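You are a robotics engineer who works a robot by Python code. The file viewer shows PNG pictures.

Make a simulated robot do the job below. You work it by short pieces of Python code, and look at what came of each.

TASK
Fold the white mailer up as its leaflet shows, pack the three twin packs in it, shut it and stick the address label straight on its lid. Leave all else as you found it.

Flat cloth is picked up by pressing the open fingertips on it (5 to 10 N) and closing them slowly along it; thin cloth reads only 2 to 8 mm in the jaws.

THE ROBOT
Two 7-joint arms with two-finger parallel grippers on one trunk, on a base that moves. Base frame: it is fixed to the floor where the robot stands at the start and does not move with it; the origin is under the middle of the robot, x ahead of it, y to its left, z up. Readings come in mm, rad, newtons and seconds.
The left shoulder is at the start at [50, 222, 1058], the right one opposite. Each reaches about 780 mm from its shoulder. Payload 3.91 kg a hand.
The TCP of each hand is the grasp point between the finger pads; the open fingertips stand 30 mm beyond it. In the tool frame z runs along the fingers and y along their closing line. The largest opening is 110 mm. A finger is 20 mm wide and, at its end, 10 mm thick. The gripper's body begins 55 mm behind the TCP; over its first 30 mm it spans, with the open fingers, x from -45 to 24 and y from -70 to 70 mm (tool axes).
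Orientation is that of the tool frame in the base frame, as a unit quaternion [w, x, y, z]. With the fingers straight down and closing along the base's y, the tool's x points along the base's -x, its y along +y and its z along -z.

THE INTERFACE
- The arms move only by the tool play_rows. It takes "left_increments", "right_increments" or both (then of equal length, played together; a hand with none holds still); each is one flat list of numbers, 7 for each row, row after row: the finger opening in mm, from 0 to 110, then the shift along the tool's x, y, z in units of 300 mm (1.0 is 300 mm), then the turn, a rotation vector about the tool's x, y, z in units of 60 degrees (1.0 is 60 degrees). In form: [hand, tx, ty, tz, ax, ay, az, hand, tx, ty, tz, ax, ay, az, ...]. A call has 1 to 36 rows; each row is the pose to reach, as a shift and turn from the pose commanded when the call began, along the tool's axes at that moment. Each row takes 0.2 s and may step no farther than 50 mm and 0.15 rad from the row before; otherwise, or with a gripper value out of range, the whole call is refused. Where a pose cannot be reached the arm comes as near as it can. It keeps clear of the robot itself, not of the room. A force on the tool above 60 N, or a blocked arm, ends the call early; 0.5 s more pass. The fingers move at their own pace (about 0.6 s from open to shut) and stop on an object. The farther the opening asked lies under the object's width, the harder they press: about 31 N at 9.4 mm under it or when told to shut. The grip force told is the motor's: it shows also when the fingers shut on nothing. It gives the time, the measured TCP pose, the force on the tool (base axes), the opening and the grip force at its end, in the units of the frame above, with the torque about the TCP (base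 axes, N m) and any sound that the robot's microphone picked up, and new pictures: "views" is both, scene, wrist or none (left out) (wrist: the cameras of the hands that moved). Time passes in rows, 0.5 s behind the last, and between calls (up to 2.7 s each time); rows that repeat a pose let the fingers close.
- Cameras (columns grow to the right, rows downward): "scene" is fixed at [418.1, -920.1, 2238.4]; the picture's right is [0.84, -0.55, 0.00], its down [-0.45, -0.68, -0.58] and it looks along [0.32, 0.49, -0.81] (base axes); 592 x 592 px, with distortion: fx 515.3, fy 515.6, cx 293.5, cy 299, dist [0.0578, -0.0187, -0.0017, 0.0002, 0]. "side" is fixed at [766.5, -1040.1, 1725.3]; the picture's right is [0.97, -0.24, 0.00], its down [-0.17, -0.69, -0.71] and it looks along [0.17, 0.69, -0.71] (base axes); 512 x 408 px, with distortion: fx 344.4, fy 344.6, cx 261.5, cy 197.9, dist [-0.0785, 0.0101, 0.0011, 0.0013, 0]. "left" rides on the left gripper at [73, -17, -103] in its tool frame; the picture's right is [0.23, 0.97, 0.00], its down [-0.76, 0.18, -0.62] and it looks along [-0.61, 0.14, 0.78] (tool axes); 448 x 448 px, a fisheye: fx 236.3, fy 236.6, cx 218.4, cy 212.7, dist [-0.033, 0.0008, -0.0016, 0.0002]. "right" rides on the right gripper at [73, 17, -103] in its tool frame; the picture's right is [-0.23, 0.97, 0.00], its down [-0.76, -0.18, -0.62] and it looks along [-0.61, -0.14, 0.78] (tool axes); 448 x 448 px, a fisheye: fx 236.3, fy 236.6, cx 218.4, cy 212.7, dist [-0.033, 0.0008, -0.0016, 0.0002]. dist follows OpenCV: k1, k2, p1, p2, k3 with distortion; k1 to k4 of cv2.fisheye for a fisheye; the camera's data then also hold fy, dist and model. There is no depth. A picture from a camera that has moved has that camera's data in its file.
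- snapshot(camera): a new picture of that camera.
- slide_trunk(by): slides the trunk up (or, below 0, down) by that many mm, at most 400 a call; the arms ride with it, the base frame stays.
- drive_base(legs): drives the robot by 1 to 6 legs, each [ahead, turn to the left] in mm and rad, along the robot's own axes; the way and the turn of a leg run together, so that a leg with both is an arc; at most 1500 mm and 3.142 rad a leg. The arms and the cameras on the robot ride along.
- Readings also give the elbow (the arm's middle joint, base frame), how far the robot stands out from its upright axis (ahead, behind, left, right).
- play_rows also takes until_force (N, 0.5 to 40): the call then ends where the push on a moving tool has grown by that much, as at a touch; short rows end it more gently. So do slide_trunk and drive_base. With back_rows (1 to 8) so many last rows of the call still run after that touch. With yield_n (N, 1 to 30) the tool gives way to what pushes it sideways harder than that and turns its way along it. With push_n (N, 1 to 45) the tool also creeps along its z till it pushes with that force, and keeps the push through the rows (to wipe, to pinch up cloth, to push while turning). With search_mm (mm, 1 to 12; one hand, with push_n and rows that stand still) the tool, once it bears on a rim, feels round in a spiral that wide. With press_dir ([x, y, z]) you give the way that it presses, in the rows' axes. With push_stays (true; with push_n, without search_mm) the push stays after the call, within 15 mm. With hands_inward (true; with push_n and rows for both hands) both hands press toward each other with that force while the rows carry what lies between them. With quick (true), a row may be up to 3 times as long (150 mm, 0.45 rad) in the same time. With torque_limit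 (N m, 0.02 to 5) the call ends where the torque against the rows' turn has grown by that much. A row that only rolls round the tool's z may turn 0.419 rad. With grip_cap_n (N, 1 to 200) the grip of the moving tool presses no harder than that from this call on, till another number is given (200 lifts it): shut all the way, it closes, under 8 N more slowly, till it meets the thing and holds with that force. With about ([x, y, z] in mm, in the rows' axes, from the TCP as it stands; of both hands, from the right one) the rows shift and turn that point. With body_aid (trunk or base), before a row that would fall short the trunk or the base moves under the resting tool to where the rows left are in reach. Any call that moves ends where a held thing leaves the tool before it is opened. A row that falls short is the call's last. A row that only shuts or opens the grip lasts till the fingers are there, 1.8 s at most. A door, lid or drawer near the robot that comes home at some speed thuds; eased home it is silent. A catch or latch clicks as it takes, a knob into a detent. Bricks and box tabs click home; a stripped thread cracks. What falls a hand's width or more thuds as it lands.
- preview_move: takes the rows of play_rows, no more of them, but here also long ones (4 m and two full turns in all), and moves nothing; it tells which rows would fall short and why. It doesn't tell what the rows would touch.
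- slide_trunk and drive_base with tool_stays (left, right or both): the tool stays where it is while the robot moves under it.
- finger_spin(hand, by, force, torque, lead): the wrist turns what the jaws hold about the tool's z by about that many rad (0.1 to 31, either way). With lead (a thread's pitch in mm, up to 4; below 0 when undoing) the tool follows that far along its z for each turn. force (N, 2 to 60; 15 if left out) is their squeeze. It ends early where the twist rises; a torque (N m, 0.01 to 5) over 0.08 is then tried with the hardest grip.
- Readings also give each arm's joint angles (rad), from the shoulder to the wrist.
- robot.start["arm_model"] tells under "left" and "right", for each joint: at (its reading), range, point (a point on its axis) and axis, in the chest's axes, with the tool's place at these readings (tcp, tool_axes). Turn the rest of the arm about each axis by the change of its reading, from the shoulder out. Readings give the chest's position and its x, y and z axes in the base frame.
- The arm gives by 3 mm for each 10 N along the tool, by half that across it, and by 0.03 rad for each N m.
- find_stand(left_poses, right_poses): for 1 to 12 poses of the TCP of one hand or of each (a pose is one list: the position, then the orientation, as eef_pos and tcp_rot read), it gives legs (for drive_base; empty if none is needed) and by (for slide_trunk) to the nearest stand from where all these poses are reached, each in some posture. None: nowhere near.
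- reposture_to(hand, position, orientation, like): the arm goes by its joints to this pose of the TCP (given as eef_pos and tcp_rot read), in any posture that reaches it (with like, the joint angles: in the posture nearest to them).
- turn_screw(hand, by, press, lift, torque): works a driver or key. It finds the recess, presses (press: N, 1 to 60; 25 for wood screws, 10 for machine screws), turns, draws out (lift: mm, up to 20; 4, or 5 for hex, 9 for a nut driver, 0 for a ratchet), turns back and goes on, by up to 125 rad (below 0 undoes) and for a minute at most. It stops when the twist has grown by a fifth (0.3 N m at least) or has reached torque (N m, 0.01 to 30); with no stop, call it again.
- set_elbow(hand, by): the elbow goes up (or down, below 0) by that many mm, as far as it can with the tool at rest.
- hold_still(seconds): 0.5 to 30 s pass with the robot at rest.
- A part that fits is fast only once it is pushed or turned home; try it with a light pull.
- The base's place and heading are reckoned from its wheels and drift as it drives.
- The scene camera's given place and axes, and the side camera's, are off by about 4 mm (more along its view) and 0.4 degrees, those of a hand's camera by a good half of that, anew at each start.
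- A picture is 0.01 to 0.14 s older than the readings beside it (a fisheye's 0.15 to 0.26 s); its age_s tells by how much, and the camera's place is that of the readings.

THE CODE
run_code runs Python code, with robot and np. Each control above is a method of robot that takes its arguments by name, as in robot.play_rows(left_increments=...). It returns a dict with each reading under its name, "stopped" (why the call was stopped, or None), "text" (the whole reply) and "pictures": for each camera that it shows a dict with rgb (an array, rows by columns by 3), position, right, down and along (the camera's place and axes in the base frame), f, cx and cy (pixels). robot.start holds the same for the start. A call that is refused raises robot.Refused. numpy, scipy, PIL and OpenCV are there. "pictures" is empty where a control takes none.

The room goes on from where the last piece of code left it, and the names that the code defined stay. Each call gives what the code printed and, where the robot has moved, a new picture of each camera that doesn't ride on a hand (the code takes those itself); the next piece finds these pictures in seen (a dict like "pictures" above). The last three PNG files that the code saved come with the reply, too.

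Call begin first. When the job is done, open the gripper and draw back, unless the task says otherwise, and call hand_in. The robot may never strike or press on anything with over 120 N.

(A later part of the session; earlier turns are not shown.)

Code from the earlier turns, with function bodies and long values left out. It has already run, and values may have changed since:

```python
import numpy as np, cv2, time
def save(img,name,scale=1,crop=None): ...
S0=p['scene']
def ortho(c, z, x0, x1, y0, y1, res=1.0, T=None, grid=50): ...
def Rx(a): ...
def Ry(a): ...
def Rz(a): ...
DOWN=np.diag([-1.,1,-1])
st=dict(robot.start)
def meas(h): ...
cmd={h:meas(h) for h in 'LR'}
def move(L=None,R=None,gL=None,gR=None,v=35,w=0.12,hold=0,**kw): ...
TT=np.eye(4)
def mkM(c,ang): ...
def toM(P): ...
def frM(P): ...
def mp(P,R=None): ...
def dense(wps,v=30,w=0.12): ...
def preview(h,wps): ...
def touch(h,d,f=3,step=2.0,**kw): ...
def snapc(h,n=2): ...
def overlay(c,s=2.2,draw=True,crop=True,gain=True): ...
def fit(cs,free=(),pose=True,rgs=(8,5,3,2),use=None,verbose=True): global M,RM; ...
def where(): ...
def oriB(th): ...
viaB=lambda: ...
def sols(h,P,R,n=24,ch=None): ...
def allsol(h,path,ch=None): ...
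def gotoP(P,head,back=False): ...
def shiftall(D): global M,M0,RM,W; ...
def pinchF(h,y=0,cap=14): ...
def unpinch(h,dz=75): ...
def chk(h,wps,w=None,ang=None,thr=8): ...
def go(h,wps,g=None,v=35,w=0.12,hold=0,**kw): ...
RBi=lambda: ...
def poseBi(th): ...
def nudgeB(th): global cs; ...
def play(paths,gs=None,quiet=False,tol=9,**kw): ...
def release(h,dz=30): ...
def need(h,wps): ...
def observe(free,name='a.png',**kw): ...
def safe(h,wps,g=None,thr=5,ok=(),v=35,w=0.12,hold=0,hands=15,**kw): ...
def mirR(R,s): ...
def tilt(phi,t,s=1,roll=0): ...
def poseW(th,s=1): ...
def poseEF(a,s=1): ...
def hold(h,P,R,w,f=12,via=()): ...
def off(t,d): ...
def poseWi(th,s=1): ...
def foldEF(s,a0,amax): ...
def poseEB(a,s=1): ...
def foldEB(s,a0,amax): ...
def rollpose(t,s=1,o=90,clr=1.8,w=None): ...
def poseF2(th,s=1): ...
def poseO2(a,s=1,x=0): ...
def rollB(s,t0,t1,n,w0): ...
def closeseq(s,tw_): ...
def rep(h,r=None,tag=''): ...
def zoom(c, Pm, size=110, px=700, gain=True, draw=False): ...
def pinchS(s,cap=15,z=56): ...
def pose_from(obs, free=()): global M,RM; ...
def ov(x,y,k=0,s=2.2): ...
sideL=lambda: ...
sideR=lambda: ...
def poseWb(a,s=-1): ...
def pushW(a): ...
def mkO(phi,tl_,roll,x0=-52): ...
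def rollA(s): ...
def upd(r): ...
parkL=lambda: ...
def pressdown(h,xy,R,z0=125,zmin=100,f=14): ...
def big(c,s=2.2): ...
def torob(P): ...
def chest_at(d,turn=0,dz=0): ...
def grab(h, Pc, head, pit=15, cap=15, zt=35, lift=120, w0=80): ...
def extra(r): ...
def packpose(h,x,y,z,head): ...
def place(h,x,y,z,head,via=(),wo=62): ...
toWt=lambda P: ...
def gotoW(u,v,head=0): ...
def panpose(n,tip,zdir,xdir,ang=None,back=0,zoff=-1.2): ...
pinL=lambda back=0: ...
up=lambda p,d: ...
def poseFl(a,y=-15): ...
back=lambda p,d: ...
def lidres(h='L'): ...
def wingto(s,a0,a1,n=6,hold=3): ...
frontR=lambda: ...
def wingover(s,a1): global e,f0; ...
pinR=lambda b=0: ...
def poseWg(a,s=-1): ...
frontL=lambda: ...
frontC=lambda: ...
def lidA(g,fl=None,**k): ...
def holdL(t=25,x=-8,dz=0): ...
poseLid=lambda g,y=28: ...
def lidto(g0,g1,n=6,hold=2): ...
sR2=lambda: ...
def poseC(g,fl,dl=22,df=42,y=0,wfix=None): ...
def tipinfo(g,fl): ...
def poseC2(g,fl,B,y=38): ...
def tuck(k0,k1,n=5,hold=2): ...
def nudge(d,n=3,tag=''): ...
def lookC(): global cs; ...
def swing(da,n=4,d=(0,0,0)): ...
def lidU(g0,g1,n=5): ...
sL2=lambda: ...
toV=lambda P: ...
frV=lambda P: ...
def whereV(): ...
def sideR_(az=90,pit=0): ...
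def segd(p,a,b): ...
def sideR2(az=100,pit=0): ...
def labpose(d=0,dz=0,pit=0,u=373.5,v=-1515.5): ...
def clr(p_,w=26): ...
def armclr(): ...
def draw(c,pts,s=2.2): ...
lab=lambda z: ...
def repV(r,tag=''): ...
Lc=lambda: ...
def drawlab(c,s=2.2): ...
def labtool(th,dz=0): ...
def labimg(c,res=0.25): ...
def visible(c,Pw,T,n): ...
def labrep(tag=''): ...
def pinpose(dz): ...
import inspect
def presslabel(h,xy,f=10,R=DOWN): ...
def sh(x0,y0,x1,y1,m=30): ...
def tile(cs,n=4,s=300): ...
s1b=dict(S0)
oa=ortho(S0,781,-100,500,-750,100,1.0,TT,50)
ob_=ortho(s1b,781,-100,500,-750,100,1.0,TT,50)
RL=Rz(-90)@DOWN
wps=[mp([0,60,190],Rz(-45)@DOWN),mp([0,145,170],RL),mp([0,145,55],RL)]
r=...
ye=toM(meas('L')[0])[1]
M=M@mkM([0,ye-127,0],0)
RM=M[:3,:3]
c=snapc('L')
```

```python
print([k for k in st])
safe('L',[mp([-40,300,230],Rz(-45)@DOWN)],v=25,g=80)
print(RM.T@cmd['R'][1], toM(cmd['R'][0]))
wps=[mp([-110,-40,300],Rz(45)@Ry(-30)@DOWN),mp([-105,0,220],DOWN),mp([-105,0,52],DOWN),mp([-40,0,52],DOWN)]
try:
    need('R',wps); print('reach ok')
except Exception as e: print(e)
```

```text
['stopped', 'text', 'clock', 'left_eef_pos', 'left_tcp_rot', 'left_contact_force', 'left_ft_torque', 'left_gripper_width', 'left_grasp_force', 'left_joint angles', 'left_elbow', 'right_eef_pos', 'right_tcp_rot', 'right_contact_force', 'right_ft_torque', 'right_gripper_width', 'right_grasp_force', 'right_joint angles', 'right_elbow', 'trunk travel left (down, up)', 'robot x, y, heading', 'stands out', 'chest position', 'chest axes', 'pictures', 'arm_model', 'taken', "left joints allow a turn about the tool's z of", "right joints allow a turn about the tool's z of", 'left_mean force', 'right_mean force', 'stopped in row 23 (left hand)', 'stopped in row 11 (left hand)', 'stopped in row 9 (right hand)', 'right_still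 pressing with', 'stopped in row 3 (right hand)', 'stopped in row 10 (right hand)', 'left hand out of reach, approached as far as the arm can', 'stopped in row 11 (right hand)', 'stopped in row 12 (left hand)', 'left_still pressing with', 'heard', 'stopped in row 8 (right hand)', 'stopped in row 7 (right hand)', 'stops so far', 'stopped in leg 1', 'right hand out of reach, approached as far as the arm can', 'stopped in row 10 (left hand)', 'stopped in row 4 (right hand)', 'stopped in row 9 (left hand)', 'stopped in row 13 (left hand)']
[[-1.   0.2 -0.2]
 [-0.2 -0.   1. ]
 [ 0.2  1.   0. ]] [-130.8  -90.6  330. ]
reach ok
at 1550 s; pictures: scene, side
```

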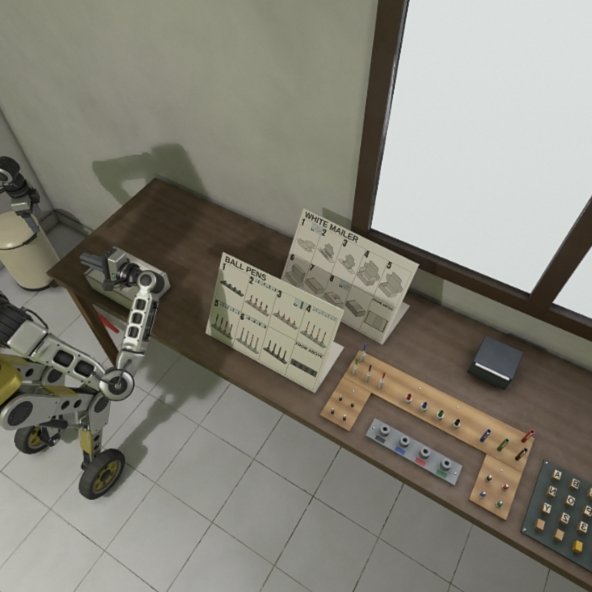

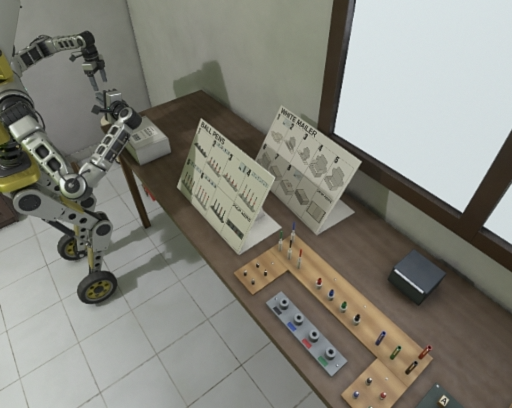

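```python
wps=[mp([-100,-20,260],Rx(25)@DOWN),mp([-105,0,170],DOWN)]
print(preview('R',dense([cmd['R']]+wps,35,0.12))[:300])
r=safe('R',wps,g=100,v=25,w=0.1,hold=2); print(r['stopped'],toM(meas('R')[0]),st['right_joint angles'],toM(st['right_elbow']))
c=snapc('R'); fit([c]); save(overlay(c),'a.png'); save(c['rgb'][::-1,::-1].copy(),'b.png',2)
```

```text
every row is in reach
None [-106.8    0.9  171.4] [1.292, 0.696, -1.26, 2.131, 1.452, -1.789, 1.388] [-175.5 -275.9  300.6]
fit n 36 med 0.39 pose vs M0 [-46.    2.6] 6.18 {}
at 1554 s; pictures: scene, side, a.png, b.png
```

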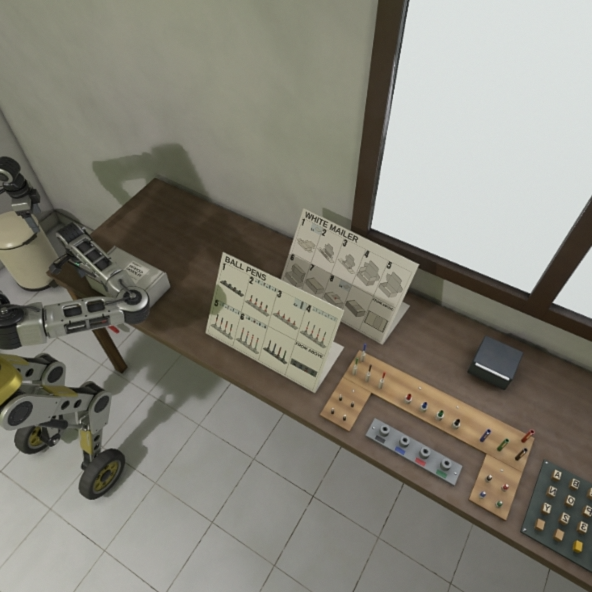

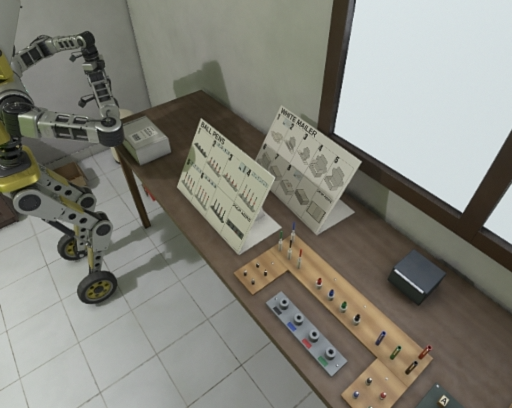

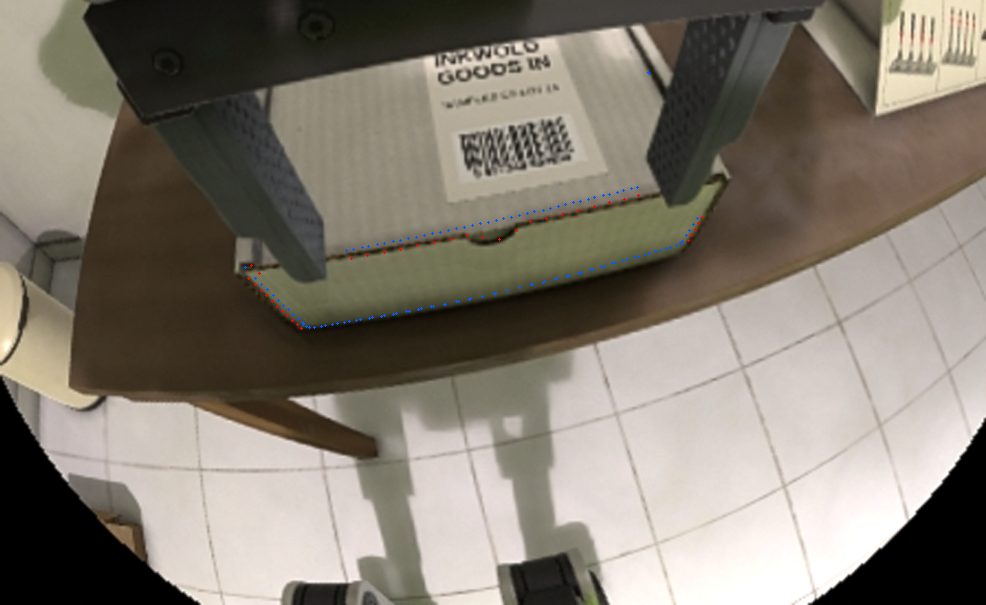

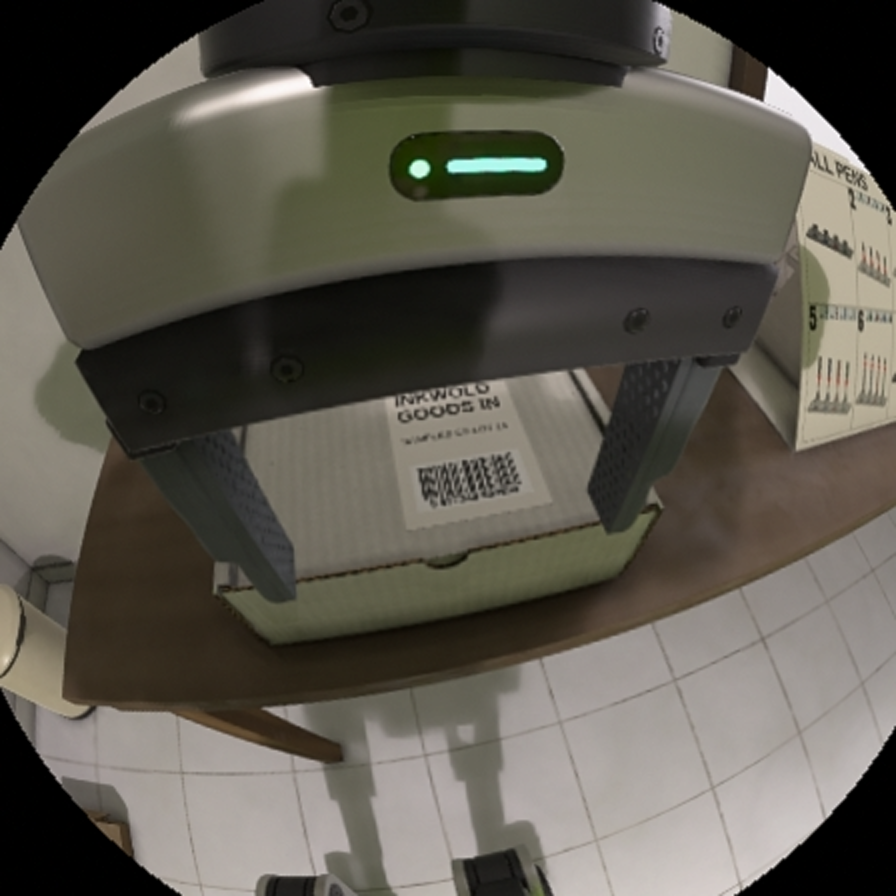

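```python
r=safe('R',[mp([-104,0,52],DOWN)],v=15,hold=1,thr=5); print(toM(meas('R')[0]),st['right_contact_force'],toM(st['right_elbow']))
r=touch('R',RM@np.array([60,0.,0]),f=8,step=2.5,quiet=True); print(r['stopped'],toM(meas('R')[0]),st['right_contact_force'],toM(st['right_elbow']))
xe=toM(meas('R')[0])[0]
move(R=(cmd['R'][0]+RM@np.array([-20,0,0]),None),v=10,quiet=True)
move(R=(cmd['R'][0]+[0,0,120],None),v=20,quiet=True,hold=2)
M=M@mkM([xe+85,0,0],0); RM=M[:3,:3]
c=snapc('R'); cl=snapc('L'); fit([c,cl]); save(np.vstack([overlay(c),overlay(cl)]),'a.png'); where()
```

```text
[-104.6   -0.1   51.2] [-0.2, -1.0, -0.7] [-205.7 -275.4  251.6]
None [-44.9   0.4  53.5] [-0.2, -0.6, 1.0] [-189.1 -249.3  253.9]
fit n 29 med 0.21 pose vs M0 [-3.5  8.3] 7.32 {}
box in W [ 150.6 -305.1] 3.27 robot in W [-355.8 -185.2] 1.2 robot in M [-498.7  148.6]
at 1564 s; pictures: scene, side, a.png
```

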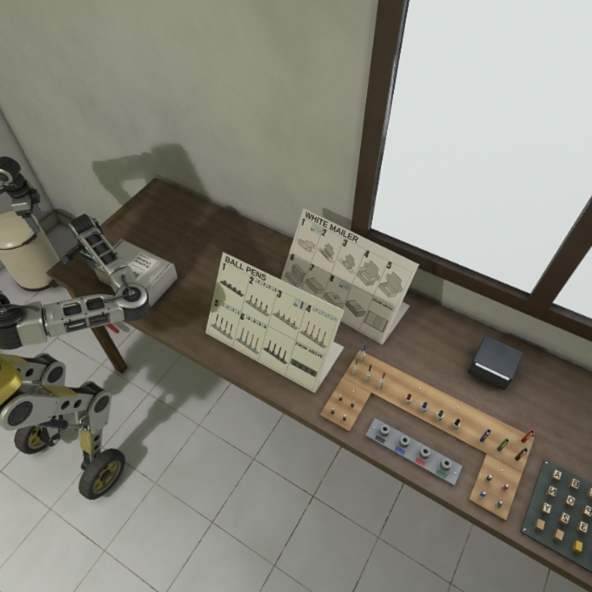

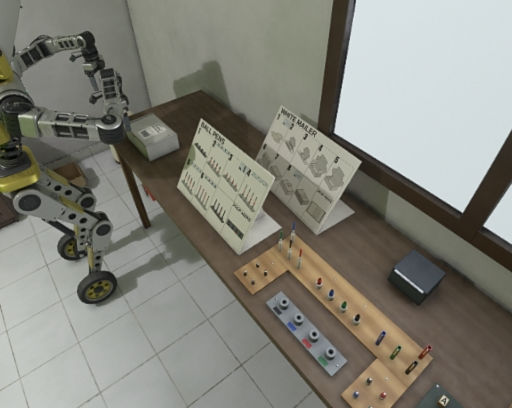

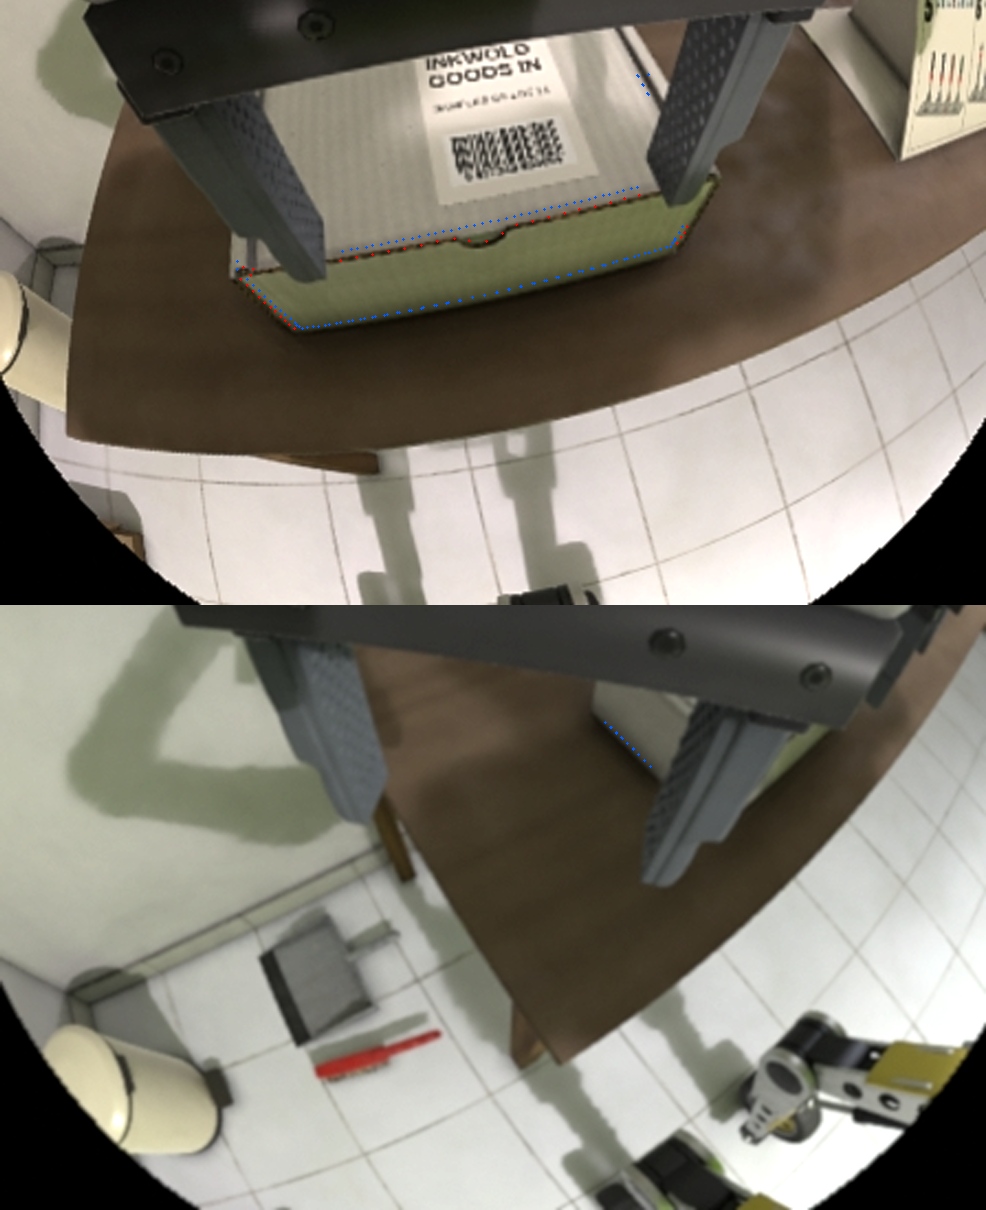

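```python
r=safe('R',[mp([0,0,200],DOWN),mp([75,10,195],Ry(12)@DOWN)],v=20,hold=3); print(r['stopped'],toM(meas('R')[0]),toM(st['right_elbow']))
c=snapc('R',4); o=ortho(c,78,-100,100,-140,140,0.25,M,0); save(ortho(c,78,-100,100,-140,140,0.25,M,25),'a.png'); save(c['rgb'][::-1,::-1].copy(),'b.png',2)
```

```text
None [ 73.5   9.7 194.6] [-156.9  -86.4  357.6]
at 1567 s; pictures: scene, side, a.png, b.png
```

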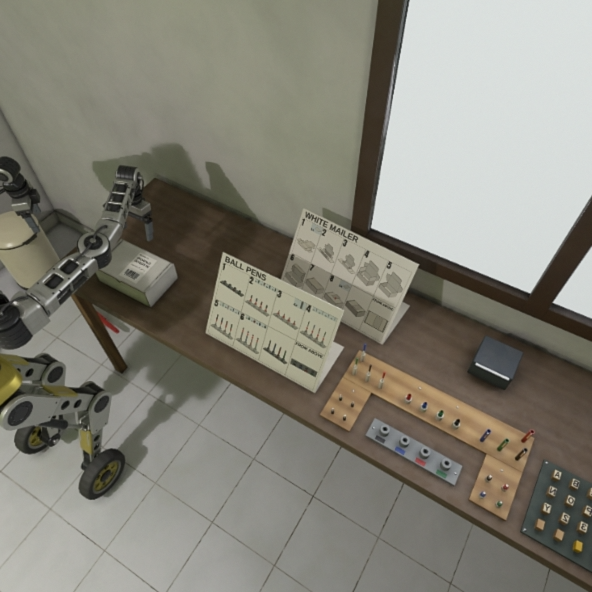

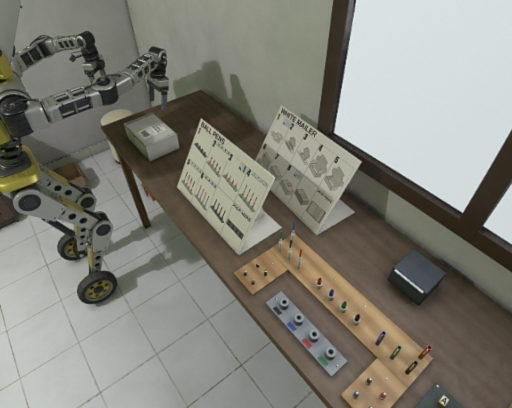

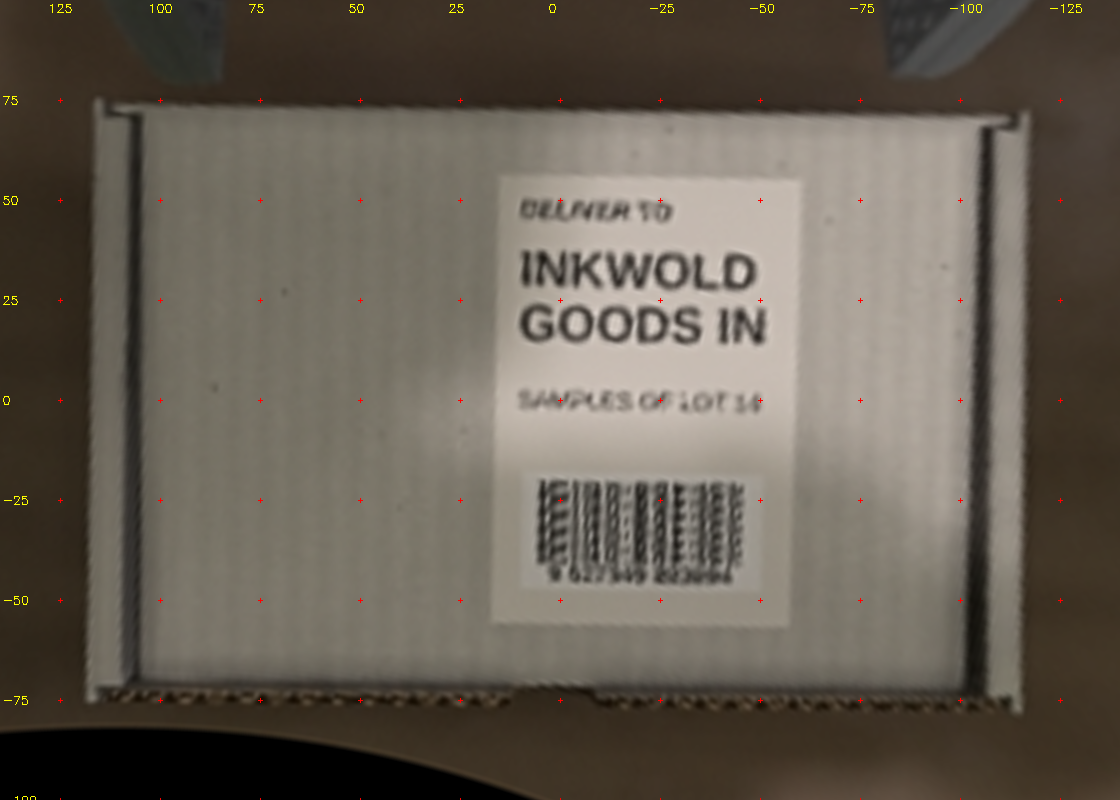

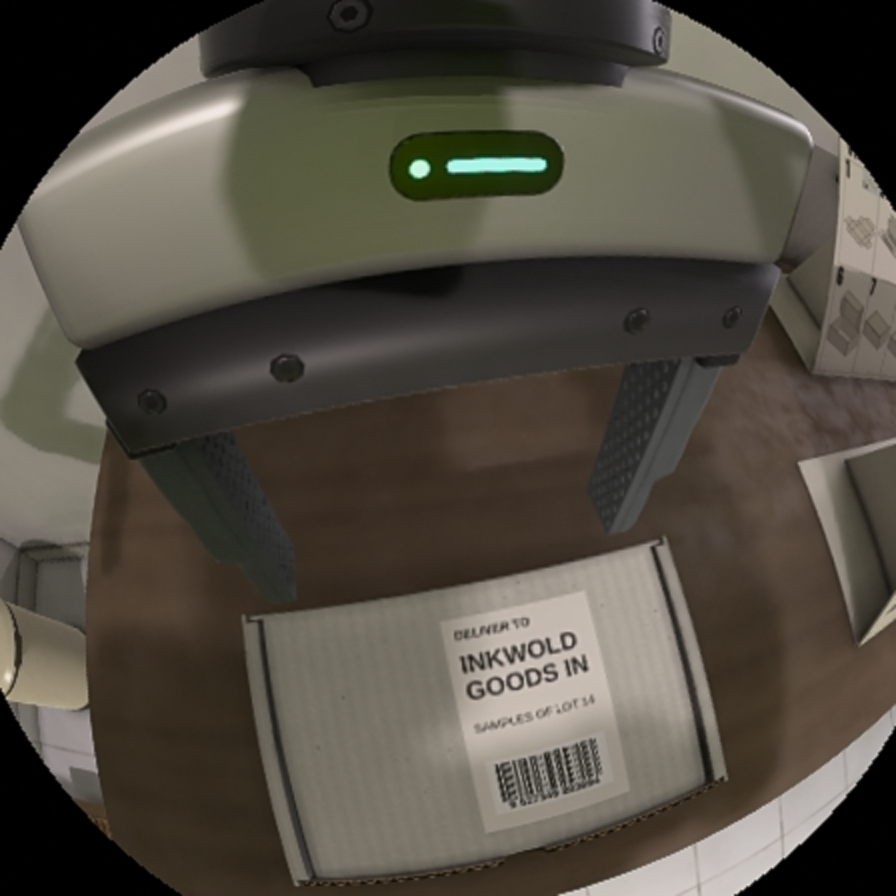

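```python
M=M@mkM([0,0,0],np.radians(-0.8)) if 'radians' not in inspect.getsource(mkM) else M@mkM([0,0,0],-0.8)
RM=M[:3,:3]; where()
safe('R',[mp([0,-60,190],DOWN)],g=0,v=20,hold=2)
pressdown('R',[-3,-112],DOWN,f=14)
presslabel('R',[-57,-78],10)
presslabel('R',[-57,70],10)
safe('R',[mp([-40,40,160],DOWN),mp([-120,-90,250],DOWN)],v=20,ok=('lid',))
safe('L',[mp([-10,130,190],DOWN)],g=0,v=25,hold=2)
pressdown('L',[-3,112],DOWN,f=14)
```

```text
box in W [ 150.6 -305.1] 3.25 robot in W [-355.8 -185.2] 1.2 robot in M [-498.8  148.5]
touch [  -4.  -112.1  109.1] stopped in row 11 (right hand): the force on the tool changed by as much as was asked; the commanded pose now lies on the row's line, as far along as the tool got
pushed [  -4.3 -112.3  107.6] [-4.3, -1.9, 14.2] 
[-57, -78] touch [-57.3 -77.8 104.4] stopped in row 11 (right hand): the force on the tool changed by as much as was asked; the commanded pose now lies on the row's line, as far along as the tool got
   pushed [-57.4 -77.7 104.1] [-1.0, -2.8, 10.7] 
[-57, 70] touch [-57.9  71.1 105.5] stopped in row 14 (right hand): the force on the tool changed by as much as was asked; the commanded pose now lies on the row's line, as far along as the tool got
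   pushed [-57.9  71.3 105.3] [-0.7, -2.2, 9.7] 
touch [ -2.  112.8 108.8] stopped in row 12 (left hand): the force on the tool changed by as much as was asked; the commanded pose now lies on the row's line, as far along as the tool got
pushed [ -3.5 112.3 108.7] [-2.3, 0.0, 12.9]
at 1606 s; pictures: scene, side
```

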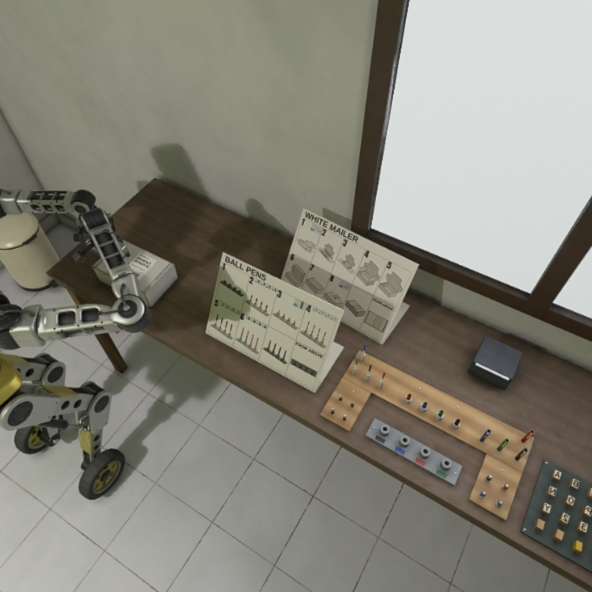

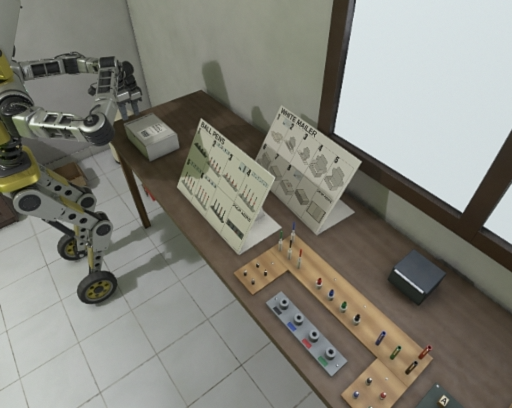

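```python
safe('L',[mp([-20,150,220],DOWN),mp([-110,290,290],Rz(-30)@Ry(-20)@DOWN)],v=25)
safe('R',[mp([-130,-60,300],Ry(-20)@DOWN)],v=25)
move(gL=110,gR=110,hold=4,quiet=True)
r=robot.hold_still(seconds=15); upd(r)
print(toM(meas('L')[0]),toM(meas('R')[0]),st['left_gripper_width'],st['right_gripper_width'],st['left_contact_force'],st['right_contact_force'])
c=snapc('R',3); save(c['rgb'][::-1,::-1].copy(),'a.png',2)
sd_=robot.snapshot(camera='side')['pictures']['side']; save(sd_['rgb'],'b.png',5,crop=(80,60,240,200))
```

```text
[-111.4  288.8  290.4] [-129.2  -58.1  301. ] 109.9 110.1 [0.7, -0.9, 0.4] [1.6, 0.3, -0.4]
at 1627 s; pictures: scene, side, a.png, b.png
```

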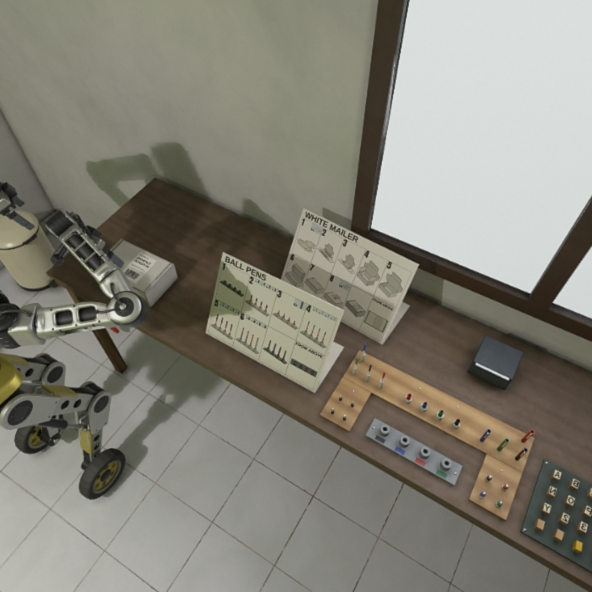

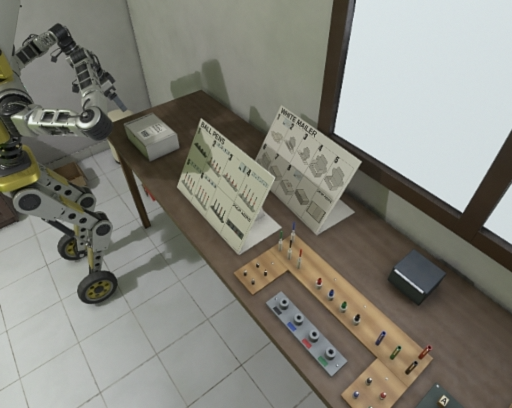

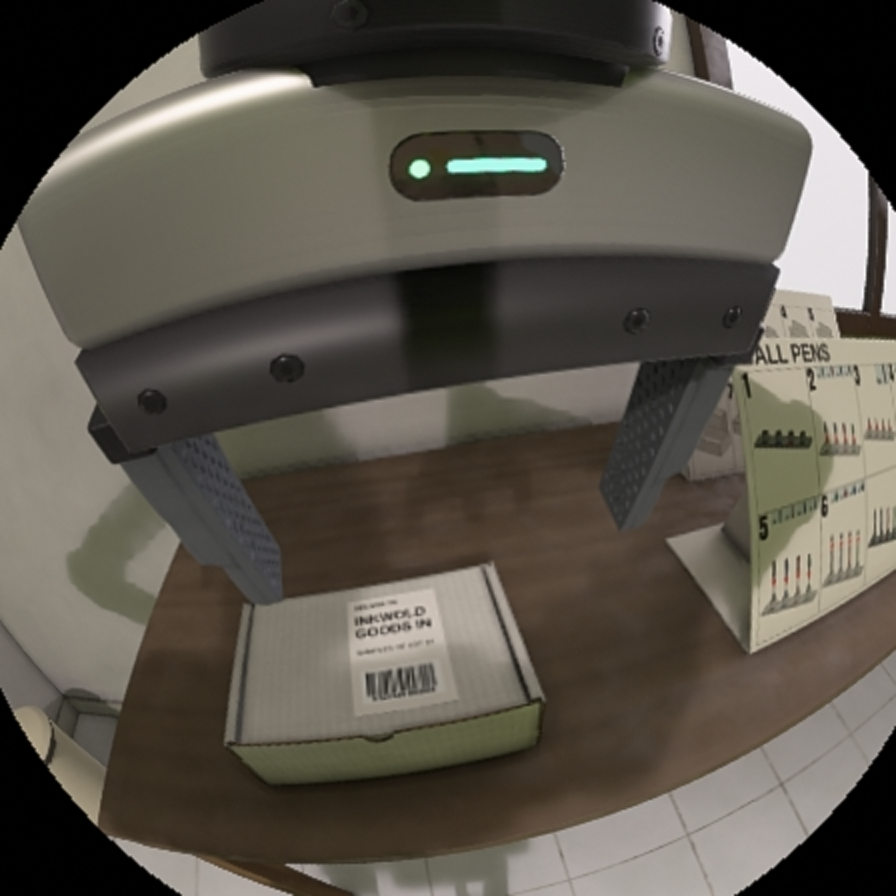

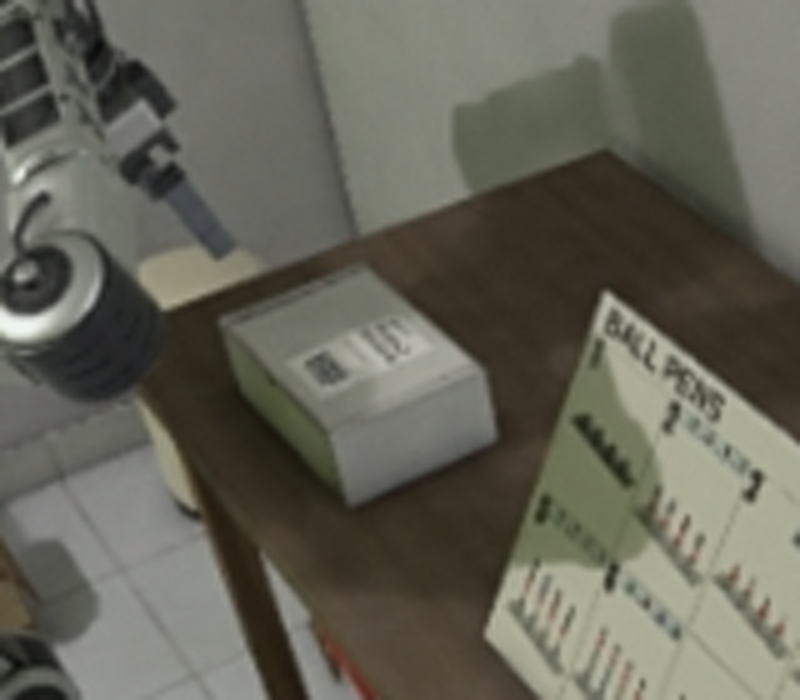

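Request:
hand_in()

```text
Handed in.
```

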